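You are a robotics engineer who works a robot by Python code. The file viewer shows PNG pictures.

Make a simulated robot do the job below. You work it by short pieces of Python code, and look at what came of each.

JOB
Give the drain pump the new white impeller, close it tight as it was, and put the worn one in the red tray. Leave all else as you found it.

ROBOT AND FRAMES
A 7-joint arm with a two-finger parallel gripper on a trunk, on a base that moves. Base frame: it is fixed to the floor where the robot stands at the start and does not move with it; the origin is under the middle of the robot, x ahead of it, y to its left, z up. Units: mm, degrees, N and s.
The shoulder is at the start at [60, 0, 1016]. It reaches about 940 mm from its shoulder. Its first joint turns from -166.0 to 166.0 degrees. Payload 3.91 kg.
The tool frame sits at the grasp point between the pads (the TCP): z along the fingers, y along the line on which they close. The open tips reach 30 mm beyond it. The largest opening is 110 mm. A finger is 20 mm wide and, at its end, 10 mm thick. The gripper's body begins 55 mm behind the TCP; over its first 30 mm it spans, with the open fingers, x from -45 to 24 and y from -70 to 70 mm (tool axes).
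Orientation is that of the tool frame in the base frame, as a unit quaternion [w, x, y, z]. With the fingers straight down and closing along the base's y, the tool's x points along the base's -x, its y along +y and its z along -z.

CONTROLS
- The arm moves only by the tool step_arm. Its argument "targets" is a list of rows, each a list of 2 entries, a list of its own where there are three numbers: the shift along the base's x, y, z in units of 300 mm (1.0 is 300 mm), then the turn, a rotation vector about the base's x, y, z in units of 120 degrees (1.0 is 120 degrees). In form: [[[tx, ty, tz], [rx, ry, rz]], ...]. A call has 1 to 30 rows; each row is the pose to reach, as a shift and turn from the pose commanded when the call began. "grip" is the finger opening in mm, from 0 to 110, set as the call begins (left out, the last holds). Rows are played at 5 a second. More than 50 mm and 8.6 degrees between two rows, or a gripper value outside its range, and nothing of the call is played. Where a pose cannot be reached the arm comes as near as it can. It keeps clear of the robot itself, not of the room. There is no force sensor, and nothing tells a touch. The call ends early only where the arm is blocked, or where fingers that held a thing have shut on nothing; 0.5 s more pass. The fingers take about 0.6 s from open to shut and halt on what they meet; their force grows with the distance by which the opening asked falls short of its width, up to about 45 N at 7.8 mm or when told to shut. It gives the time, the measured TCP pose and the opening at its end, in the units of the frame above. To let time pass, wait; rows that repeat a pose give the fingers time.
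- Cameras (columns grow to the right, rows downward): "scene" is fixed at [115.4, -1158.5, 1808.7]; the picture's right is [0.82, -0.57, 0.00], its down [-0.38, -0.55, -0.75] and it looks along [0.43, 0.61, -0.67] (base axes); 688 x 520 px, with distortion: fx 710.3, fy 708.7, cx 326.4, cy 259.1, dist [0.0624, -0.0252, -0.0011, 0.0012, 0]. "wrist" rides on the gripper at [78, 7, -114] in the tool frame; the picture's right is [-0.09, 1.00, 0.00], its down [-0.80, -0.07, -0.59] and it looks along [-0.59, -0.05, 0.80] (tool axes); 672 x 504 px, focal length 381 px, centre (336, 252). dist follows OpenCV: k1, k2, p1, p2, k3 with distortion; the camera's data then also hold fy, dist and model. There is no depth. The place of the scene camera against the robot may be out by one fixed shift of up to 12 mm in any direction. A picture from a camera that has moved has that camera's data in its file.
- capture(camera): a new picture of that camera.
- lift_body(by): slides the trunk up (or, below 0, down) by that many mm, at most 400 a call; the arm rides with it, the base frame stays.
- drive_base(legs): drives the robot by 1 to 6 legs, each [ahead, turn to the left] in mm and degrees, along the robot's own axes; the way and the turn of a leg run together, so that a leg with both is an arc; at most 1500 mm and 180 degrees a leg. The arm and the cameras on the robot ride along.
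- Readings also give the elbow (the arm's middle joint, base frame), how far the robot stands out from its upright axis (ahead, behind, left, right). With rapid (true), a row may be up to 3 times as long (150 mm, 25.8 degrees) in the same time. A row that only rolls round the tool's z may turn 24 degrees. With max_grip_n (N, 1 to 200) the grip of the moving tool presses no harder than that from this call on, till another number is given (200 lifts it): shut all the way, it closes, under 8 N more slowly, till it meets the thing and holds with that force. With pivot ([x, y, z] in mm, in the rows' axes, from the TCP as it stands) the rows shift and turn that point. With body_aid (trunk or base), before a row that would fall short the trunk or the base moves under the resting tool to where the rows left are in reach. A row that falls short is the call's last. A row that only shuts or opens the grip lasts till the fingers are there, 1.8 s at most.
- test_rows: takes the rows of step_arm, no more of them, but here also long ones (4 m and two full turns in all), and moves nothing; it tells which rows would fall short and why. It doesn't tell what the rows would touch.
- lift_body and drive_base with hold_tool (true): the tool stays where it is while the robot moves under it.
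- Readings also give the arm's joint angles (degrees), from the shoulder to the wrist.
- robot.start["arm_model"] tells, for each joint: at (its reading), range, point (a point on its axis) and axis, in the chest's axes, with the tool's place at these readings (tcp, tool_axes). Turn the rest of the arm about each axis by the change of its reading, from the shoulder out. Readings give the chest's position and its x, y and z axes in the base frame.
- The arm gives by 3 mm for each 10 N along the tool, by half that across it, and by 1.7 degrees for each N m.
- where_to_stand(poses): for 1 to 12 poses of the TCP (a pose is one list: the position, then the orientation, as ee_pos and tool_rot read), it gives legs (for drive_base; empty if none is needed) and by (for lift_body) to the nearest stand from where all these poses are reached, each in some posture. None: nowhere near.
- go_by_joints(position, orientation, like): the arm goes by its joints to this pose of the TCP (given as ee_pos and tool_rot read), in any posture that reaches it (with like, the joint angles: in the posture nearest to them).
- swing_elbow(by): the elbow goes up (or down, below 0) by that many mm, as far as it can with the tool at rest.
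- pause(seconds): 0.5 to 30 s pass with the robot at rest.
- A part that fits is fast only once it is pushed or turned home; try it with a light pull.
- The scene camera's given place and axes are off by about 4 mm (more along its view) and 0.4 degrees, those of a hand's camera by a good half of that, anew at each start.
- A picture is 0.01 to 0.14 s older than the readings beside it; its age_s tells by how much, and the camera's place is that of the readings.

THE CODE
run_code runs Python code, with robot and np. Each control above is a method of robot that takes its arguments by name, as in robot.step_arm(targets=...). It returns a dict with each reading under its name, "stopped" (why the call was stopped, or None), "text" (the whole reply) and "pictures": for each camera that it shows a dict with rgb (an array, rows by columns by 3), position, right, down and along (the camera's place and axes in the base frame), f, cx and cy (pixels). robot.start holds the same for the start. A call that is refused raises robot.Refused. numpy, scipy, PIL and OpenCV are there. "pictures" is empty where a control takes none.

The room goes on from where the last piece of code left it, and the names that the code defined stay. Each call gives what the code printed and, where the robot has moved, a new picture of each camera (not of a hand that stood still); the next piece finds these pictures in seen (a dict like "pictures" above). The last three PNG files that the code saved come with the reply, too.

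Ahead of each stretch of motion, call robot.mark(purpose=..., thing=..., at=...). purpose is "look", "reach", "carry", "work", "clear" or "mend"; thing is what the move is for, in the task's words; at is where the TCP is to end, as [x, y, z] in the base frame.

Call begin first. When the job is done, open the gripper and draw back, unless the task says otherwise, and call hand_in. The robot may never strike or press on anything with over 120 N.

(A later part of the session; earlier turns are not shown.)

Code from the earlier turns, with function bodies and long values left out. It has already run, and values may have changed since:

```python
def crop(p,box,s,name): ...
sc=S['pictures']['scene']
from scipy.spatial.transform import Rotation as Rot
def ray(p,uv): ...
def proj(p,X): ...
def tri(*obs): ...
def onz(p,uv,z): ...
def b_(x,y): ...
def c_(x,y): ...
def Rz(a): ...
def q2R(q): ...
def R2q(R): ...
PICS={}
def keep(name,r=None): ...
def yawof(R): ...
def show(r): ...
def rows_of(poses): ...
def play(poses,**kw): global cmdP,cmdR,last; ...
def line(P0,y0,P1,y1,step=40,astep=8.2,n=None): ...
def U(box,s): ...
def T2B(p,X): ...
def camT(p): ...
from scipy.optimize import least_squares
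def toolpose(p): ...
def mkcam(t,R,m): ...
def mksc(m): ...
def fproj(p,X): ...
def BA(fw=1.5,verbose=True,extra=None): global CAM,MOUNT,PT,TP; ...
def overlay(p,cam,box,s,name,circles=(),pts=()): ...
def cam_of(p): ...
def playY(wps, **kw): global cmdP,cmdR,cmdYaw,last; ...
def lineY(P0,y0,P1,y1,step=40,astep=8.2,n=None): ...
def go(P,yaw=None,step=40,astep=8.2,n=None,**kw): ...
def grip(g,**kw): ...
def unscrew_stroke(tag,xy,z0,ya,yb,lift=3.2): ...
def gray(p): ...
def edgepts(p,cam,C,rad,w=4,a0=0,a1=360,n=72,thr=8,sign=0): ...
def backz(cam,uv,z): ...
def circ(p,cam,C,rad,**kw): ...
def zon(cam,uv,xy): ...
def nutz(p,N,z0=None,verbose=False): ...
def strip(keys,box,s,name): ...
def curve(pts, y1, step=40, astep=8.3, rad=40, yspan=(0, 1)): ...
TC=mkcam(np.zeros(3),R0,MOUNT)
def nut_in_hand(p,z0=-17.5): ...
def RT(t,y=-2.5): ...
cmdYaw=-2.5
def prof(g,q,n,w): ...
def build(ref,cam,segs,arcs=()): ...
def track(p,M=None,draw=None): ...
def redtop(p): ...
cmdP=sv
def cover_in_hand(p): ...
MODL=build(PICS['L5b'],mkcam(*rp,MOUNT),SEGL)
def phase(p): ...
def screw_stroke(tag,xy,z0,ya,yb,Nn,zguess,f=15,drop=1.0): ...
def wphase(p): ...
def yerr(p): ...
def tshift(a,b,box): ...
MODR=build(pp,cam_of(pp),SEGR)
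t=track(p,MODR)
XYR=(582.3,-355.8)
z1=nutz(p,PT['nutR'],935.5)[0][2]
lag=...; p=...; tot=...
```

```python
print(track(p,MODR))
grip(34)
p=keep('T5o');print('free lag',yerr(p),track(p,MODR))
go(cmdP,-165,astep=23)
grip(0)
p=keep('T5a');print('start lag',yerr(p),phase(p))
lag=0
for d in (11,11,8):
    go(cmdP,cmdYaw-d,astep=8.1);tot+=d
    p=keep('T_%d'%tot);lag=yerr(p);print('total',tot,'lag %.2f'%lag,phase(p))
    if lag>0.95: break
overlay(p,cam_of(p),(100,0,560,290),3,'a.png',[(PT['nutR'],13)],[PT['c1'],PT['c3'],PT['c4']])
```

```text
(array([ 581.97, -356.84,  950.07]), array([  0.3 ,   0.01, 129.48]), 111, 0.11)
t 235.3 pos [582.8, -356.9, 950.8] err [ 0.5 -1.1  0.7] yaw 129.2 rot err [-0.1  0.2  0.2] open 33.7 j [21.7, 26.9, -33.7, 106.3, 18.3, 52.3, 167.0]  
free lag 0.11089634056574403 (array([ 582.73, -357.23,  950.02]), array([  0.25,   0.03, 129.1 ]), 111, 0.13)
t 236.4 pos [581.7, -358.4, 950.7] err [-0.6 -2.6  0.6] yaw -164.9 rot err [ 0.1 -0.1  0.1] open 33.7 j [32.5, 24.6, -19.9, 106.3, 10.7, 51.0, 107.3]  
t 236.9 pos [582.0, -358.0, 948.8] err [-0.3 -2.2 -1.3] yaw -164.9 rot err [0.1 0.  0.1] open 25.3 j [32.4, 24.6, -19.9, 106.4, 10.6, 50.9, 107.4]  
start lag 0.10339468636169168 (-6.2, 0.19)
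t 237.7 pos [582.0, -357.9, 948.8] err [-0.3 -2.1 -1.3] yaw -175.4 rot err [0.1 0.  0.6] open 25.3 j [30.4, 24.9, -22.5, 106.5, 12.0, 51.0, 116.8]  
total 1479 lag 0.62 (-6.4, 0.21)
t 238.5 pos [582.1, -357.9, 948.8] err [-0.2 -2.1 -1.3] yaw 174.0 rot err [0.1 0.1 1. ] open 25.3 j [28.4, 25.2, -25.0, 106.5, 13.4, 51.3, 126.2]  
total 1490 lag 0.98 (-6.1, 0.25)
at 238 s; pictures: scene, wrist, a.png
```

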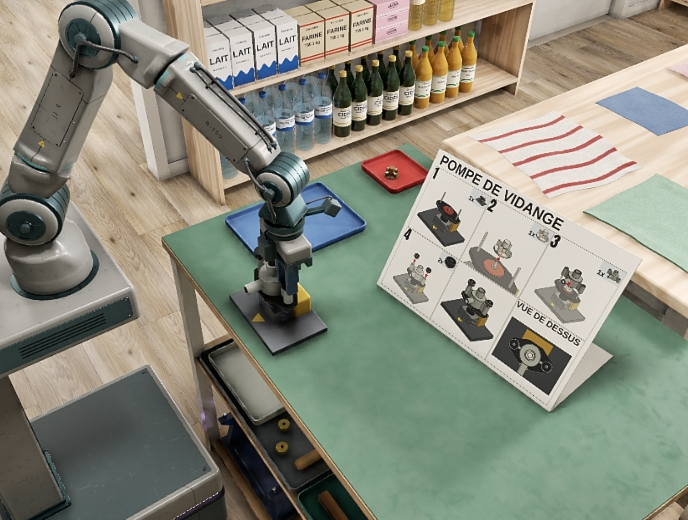

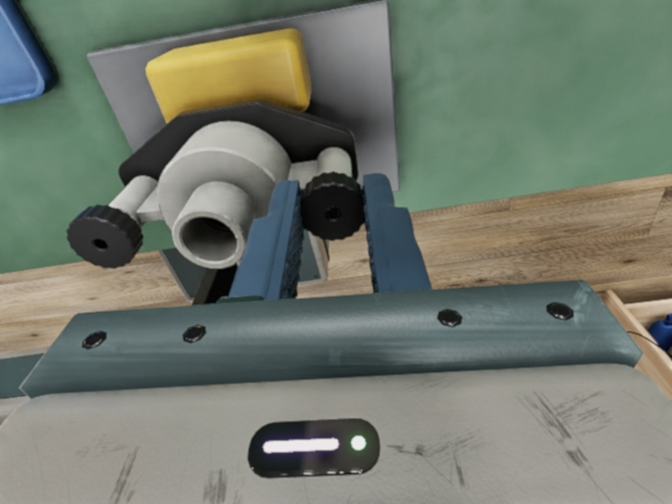

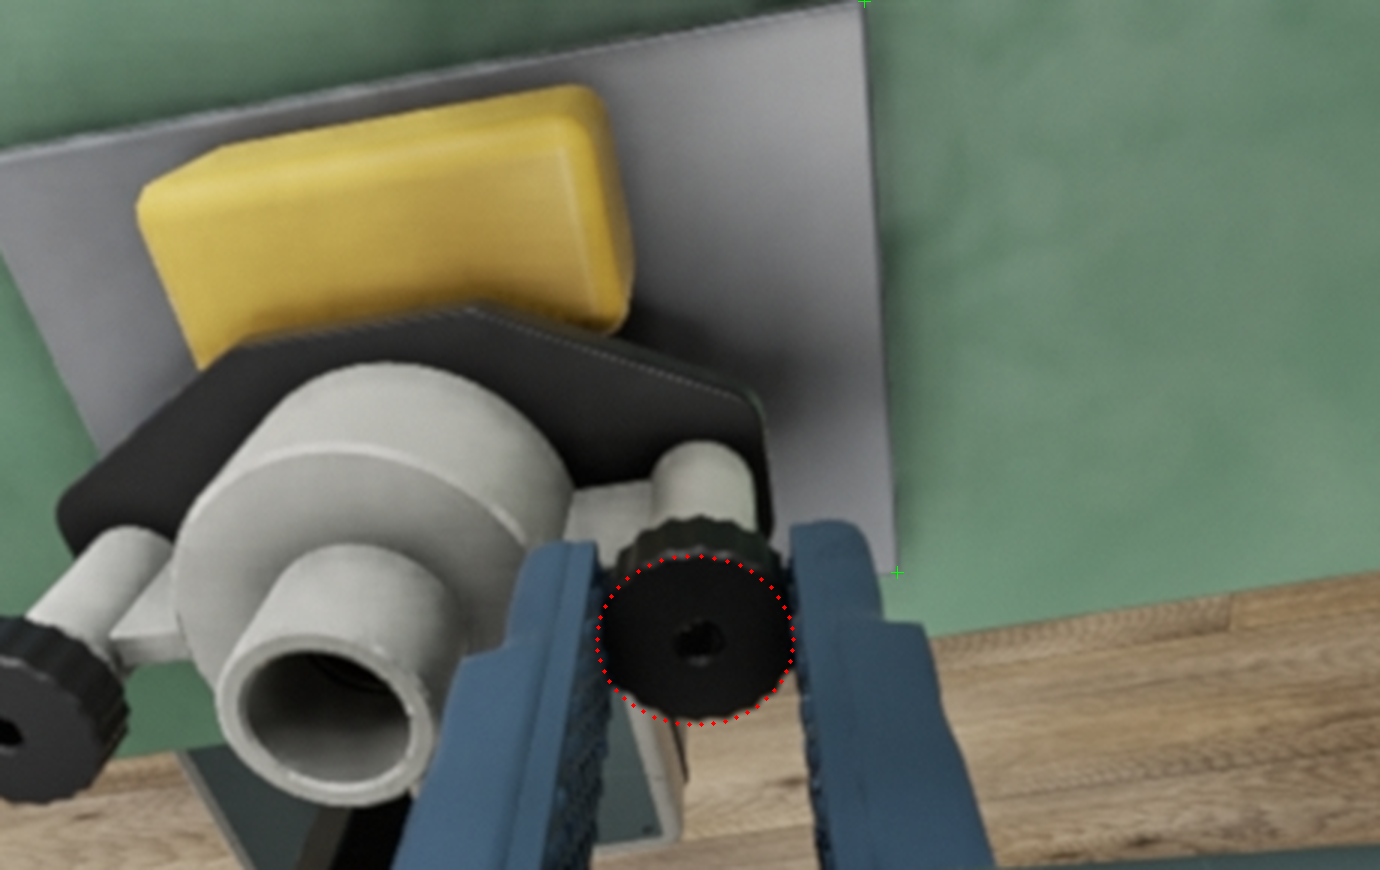

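```python
go(cmdP,cmdYaw-5);tot+=5
p=keep('T_end');print('lag',yerr(p),phase(p))
robot.mark(purpose="clear",thing="drain pump",at=[560,-335,1070])
grip(38)
p=keep('T_rel');print('lag',yerr(p),phase(p),nutz(p,PT['nutR']))
playY(curve([[XYR[0],XYR[1],1010],[560,-335,1070]],cmdYaw,step=30,rad=25))
p=keep('END')
overlay(p,cam_of(p),(180,20,420,200),5,'a.png',[(PT['nutR'],13),(PT['nutL'],13),(PT['inlet'],14)],[PT['c1'],PT['c3'],PT['c4'],PT['c2']])
s=robot.capture(camera='scene')['pictures']['scene']
strip([sc,s],(225,230,335,360),7,'b.png')
for nm,box in dict(c1=(264,344,284,362),c2=(224,288,238,304),c4=(316,320,334,338),nutL=(251,243,272,256),nutR=(279,275,298,292),inlet=(264,256,284,268),spout=(241,279,258,296),card=(370,270,400,300),blue=(350,215,372,235),red=(385,183,405,198)).items():
    try: print(nm,tshift(sc,s,box))
    except Exception as e: print(nm,'n/a')
crop(s,(350,140,440,200),10,'c.png')
```

```text
t 239.7 pos [582.1, -357.9, 948.8] err [-0.2 -2.1 -1.3] yaw 168.5 rot err [0.1 0.1 0.5] open 25.3 j [27.4, 25.5, -26.4, 106.4, 14.1, 51.5, 131.2]  
lag 0.4674677264727417 (-6.0, 0.19)
t 241.0 pos [583.9, -356.9, 950.4] err [ 1.6 -1.1  0.3] yaw 167.9 rot err [ 0.1  0.1 -0.1] open 38.3 j [27.2, 25.5, -26.5, 106.3, 14.2, 51.7, 131.7]  
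lag -0.05052234733199252 (-6.0, 0.2) (array([  0.29,  -0.27, 932.83]), 59, 30)
t 242.5 pos [560.4, -337.2, 1070.4] err [ 0.4 -2.2  0.4] yaw 167.9 rot err [ 0.1  0.1 -0.1] open 38.3 j [24.7, 12.8, -28.0, 102.1, 6.5, 66.7, 137.3]  
c1 (array([-0.17, -0.06]), 0.994)
c2 (array([-0.22, -0.04]), 0.923)
c4 (array([-0.12, -0.01]), 0.997)
nutL (array([-0.28,  0.26]), 0.933)
nutR (array([-0.31, -0.  ]), 0.982)
inlet (array([-0.39,  0.16]), 0.954)
spout (array([-0.82, -0.08]), 0.787)
card (array([-0.02, -0.01]), 0.999)
blue (array([-0.04, -0.01]), 0.996)
red (array([ 0.05, -0.06]), 0.996)
at 242 s; pictures: scene, wrist, a.png, b.png, c.png
```

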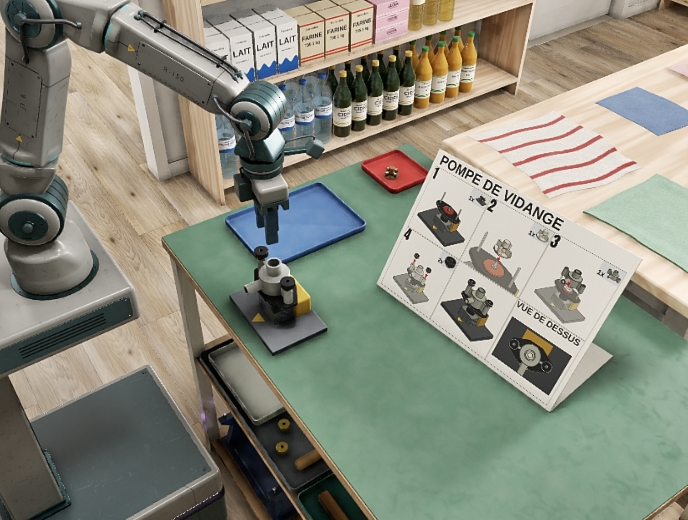

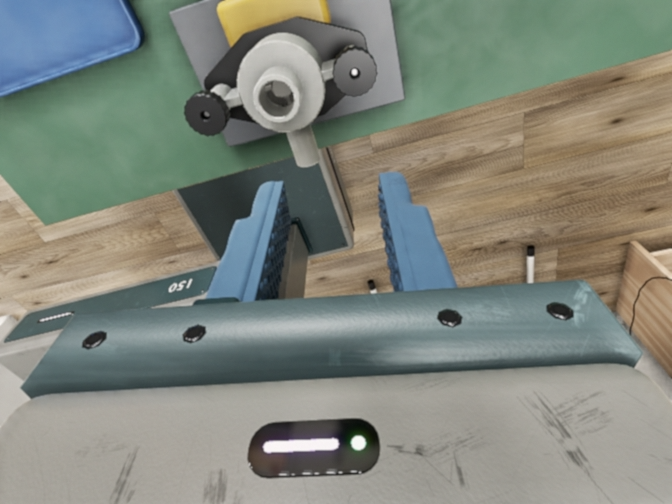

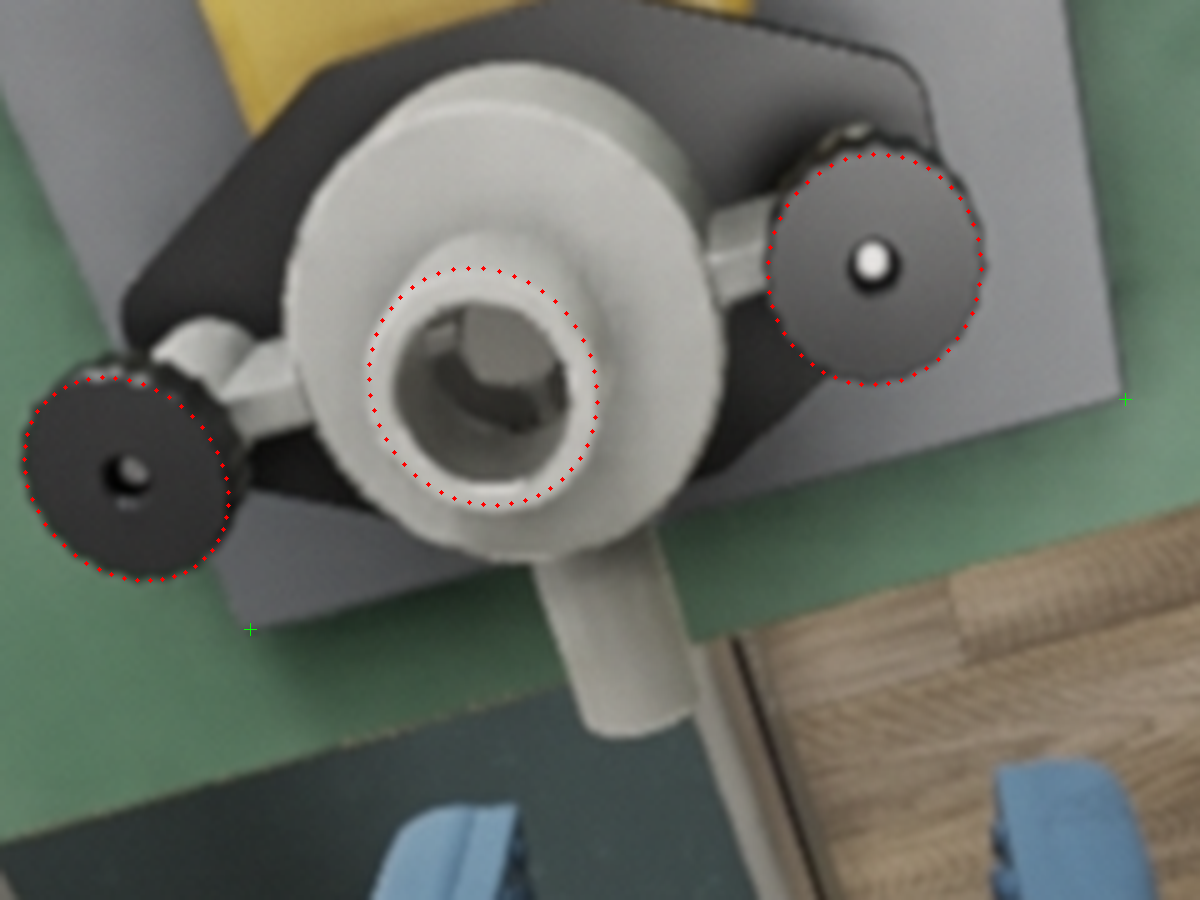

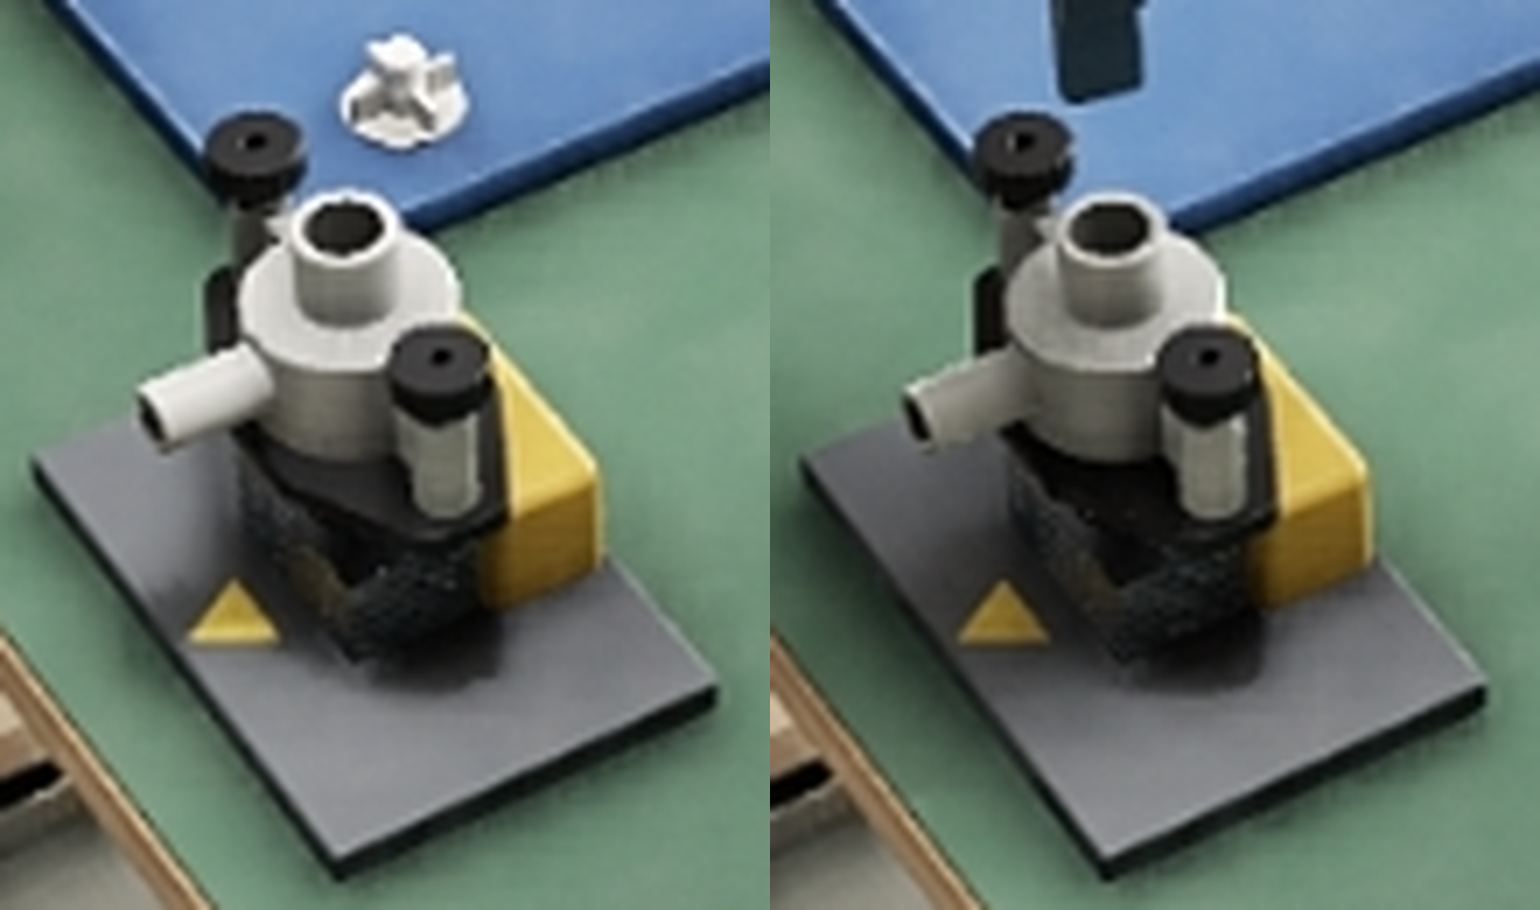

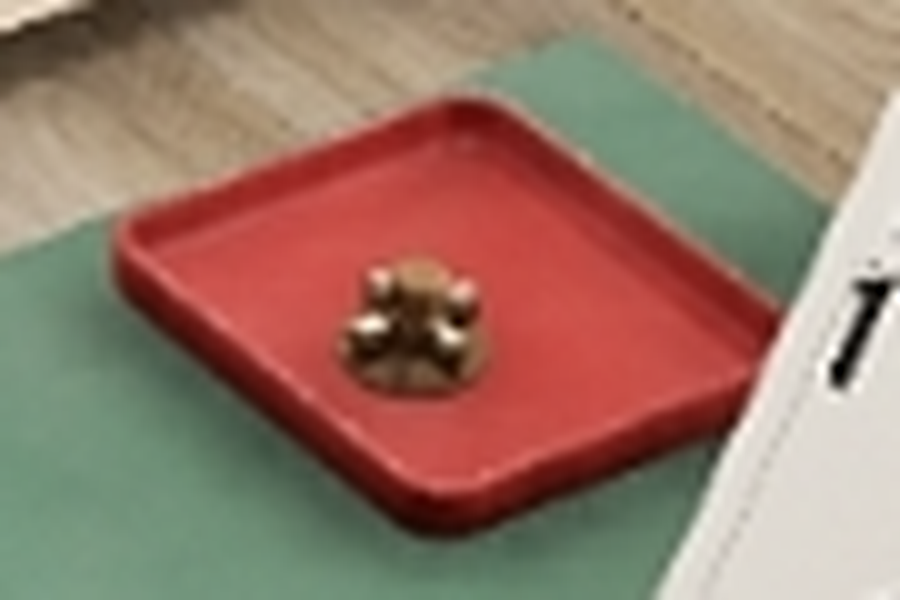

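```python
def track2(p,M):
    g=gray(p);t0,Rr=toolpose(p);x=np.zeros(6)
    mk=lambda x:mkcam(t0+x[:3],Rot.from_rotvec(np.radians(x[3:]))*Rr,MOUNT)
    for w in (5,2,1.5):
        cam=mk(x);O=[]
        for X,T,pol in M:
            q=fproj(cam,X);t=fproj(cam,X+T)-q;n=np.array([t[1],-t[0]])/np.linalg.norm(t)
            if not(6<q[0]<666 and 6<q[1]<290): continue
            L,dv=prof(g,q,n,w);m=dv@pol;k=np.argmax(m)
            if m[k]>6 and 1<k<len(L)-2 and m[k]>.8*np.linalg.norm(dv[k]): O.append((X,n,L[k]))
        def res(x):
            c=mk(x);e=np.array([(fproj(c,X)-q)@n/.25 for X,n,q in O]);f=5 if w==5 else 1.5
            return np.r_[np.sign(e)*f*np.sqrt(np.log1p((e/f)**2)),x[:3]/.6,x[3:]/.08]
        x=least_squares(res,x).x
    return mk(x)
def nut_uv(p):
    y,z=nut_in_hand(p)
    E=edgepts(p,TC,[0,y,z],12.8,a0=-54,a1=54,n=108,sign=1,w=2.5,thr=12)
    def res(x):
        X=backz(TC,E,z)[:,:2]-x[:2];a=np.arctan2(X[:,1],X[:,0])
        return np.linalg.norm(X,axis=1)-12.8-x[2]*np.cos(20*a)-x[3]*np.sin(20*a)
    x=least_squares(res,[0,y,0,0],loss='cauchy',f_scale=.1).x
    return fproj(TC,[x[0],x[1],z])
def series(L,M,xy):
    out=[]
    for k,a in L:
        z=zon(track2(PICS[k],M),nut_uv(PICS[k]),xy)[2];out.append((a,z))
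    return np.array(out)
for nm,M,xy,off,on,fin in [('R',MODR,(582.2,-357.2),[('R0',0),('R1a',0),('R1b',355),('R2a',355),('R2b',723),('R3a',723),('R3b',1091),('R4a',1091)],[('B5',0),('T1b',367),('T2a',367),('T2b',734),('T3a',734),('T3b',1101),('T4a',1101),('T_1457',1457),('T_1468',1468),('T5o',1468)],1495),
   ('L',MODL,(586.3,-256.7),[('w4',0),('w5',0),('w7',330),('L2a',330),('L2b',680),('L3a',680),('L3b',1030),('L4a',1030),('L4b',1380),('L5a',1380)],[('A5',0),('S1b',350),('S2a',350),('S2b',699),('S3a',699),('S3b',1048),('S4a',1048),('S4b',1397)],1490)]:
    A=series(off,M,xy);B=series(on,M,xy)
    a=A[:,1]-A[:,0]*.8/360;b=B[:,1]+(B[:,0]-fin)*.8/360
    print(nm,'pitch',np.polyfit(*A.T,1)[0]*360,np.polyfit(*B[1:].T,1)[0]*360);print(' start height',a,a.mean());print(' final height',b,b[1:].mean())
```

```text
R pitch 0.7903075525161898 -0.6484096790855496
 start height [933.   932.96 932.8  932.74 932.95 932.77 932.99 932.83] 932.8796128505608
 final height [932.74 932.36 932.62 932.64 932.64 932.56 933.01 933.29 932.88 932.7 ] 932.7444794806254
L pitch 0.946112996143659 -0.6114429977522106
 start height [933.55 933.88 932.28 933.99 933.65 934.01 933.5  934.21 934.24 933.85] 933.715943821702
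 final height [934.77 933.67 933.21 934.01 933.3  934.01 933.33 934.11] 933.6640003300952
at 242 s; pictures: none, as the robot has not moved
```

Request:
hand_in()

```text
Handed in.
```

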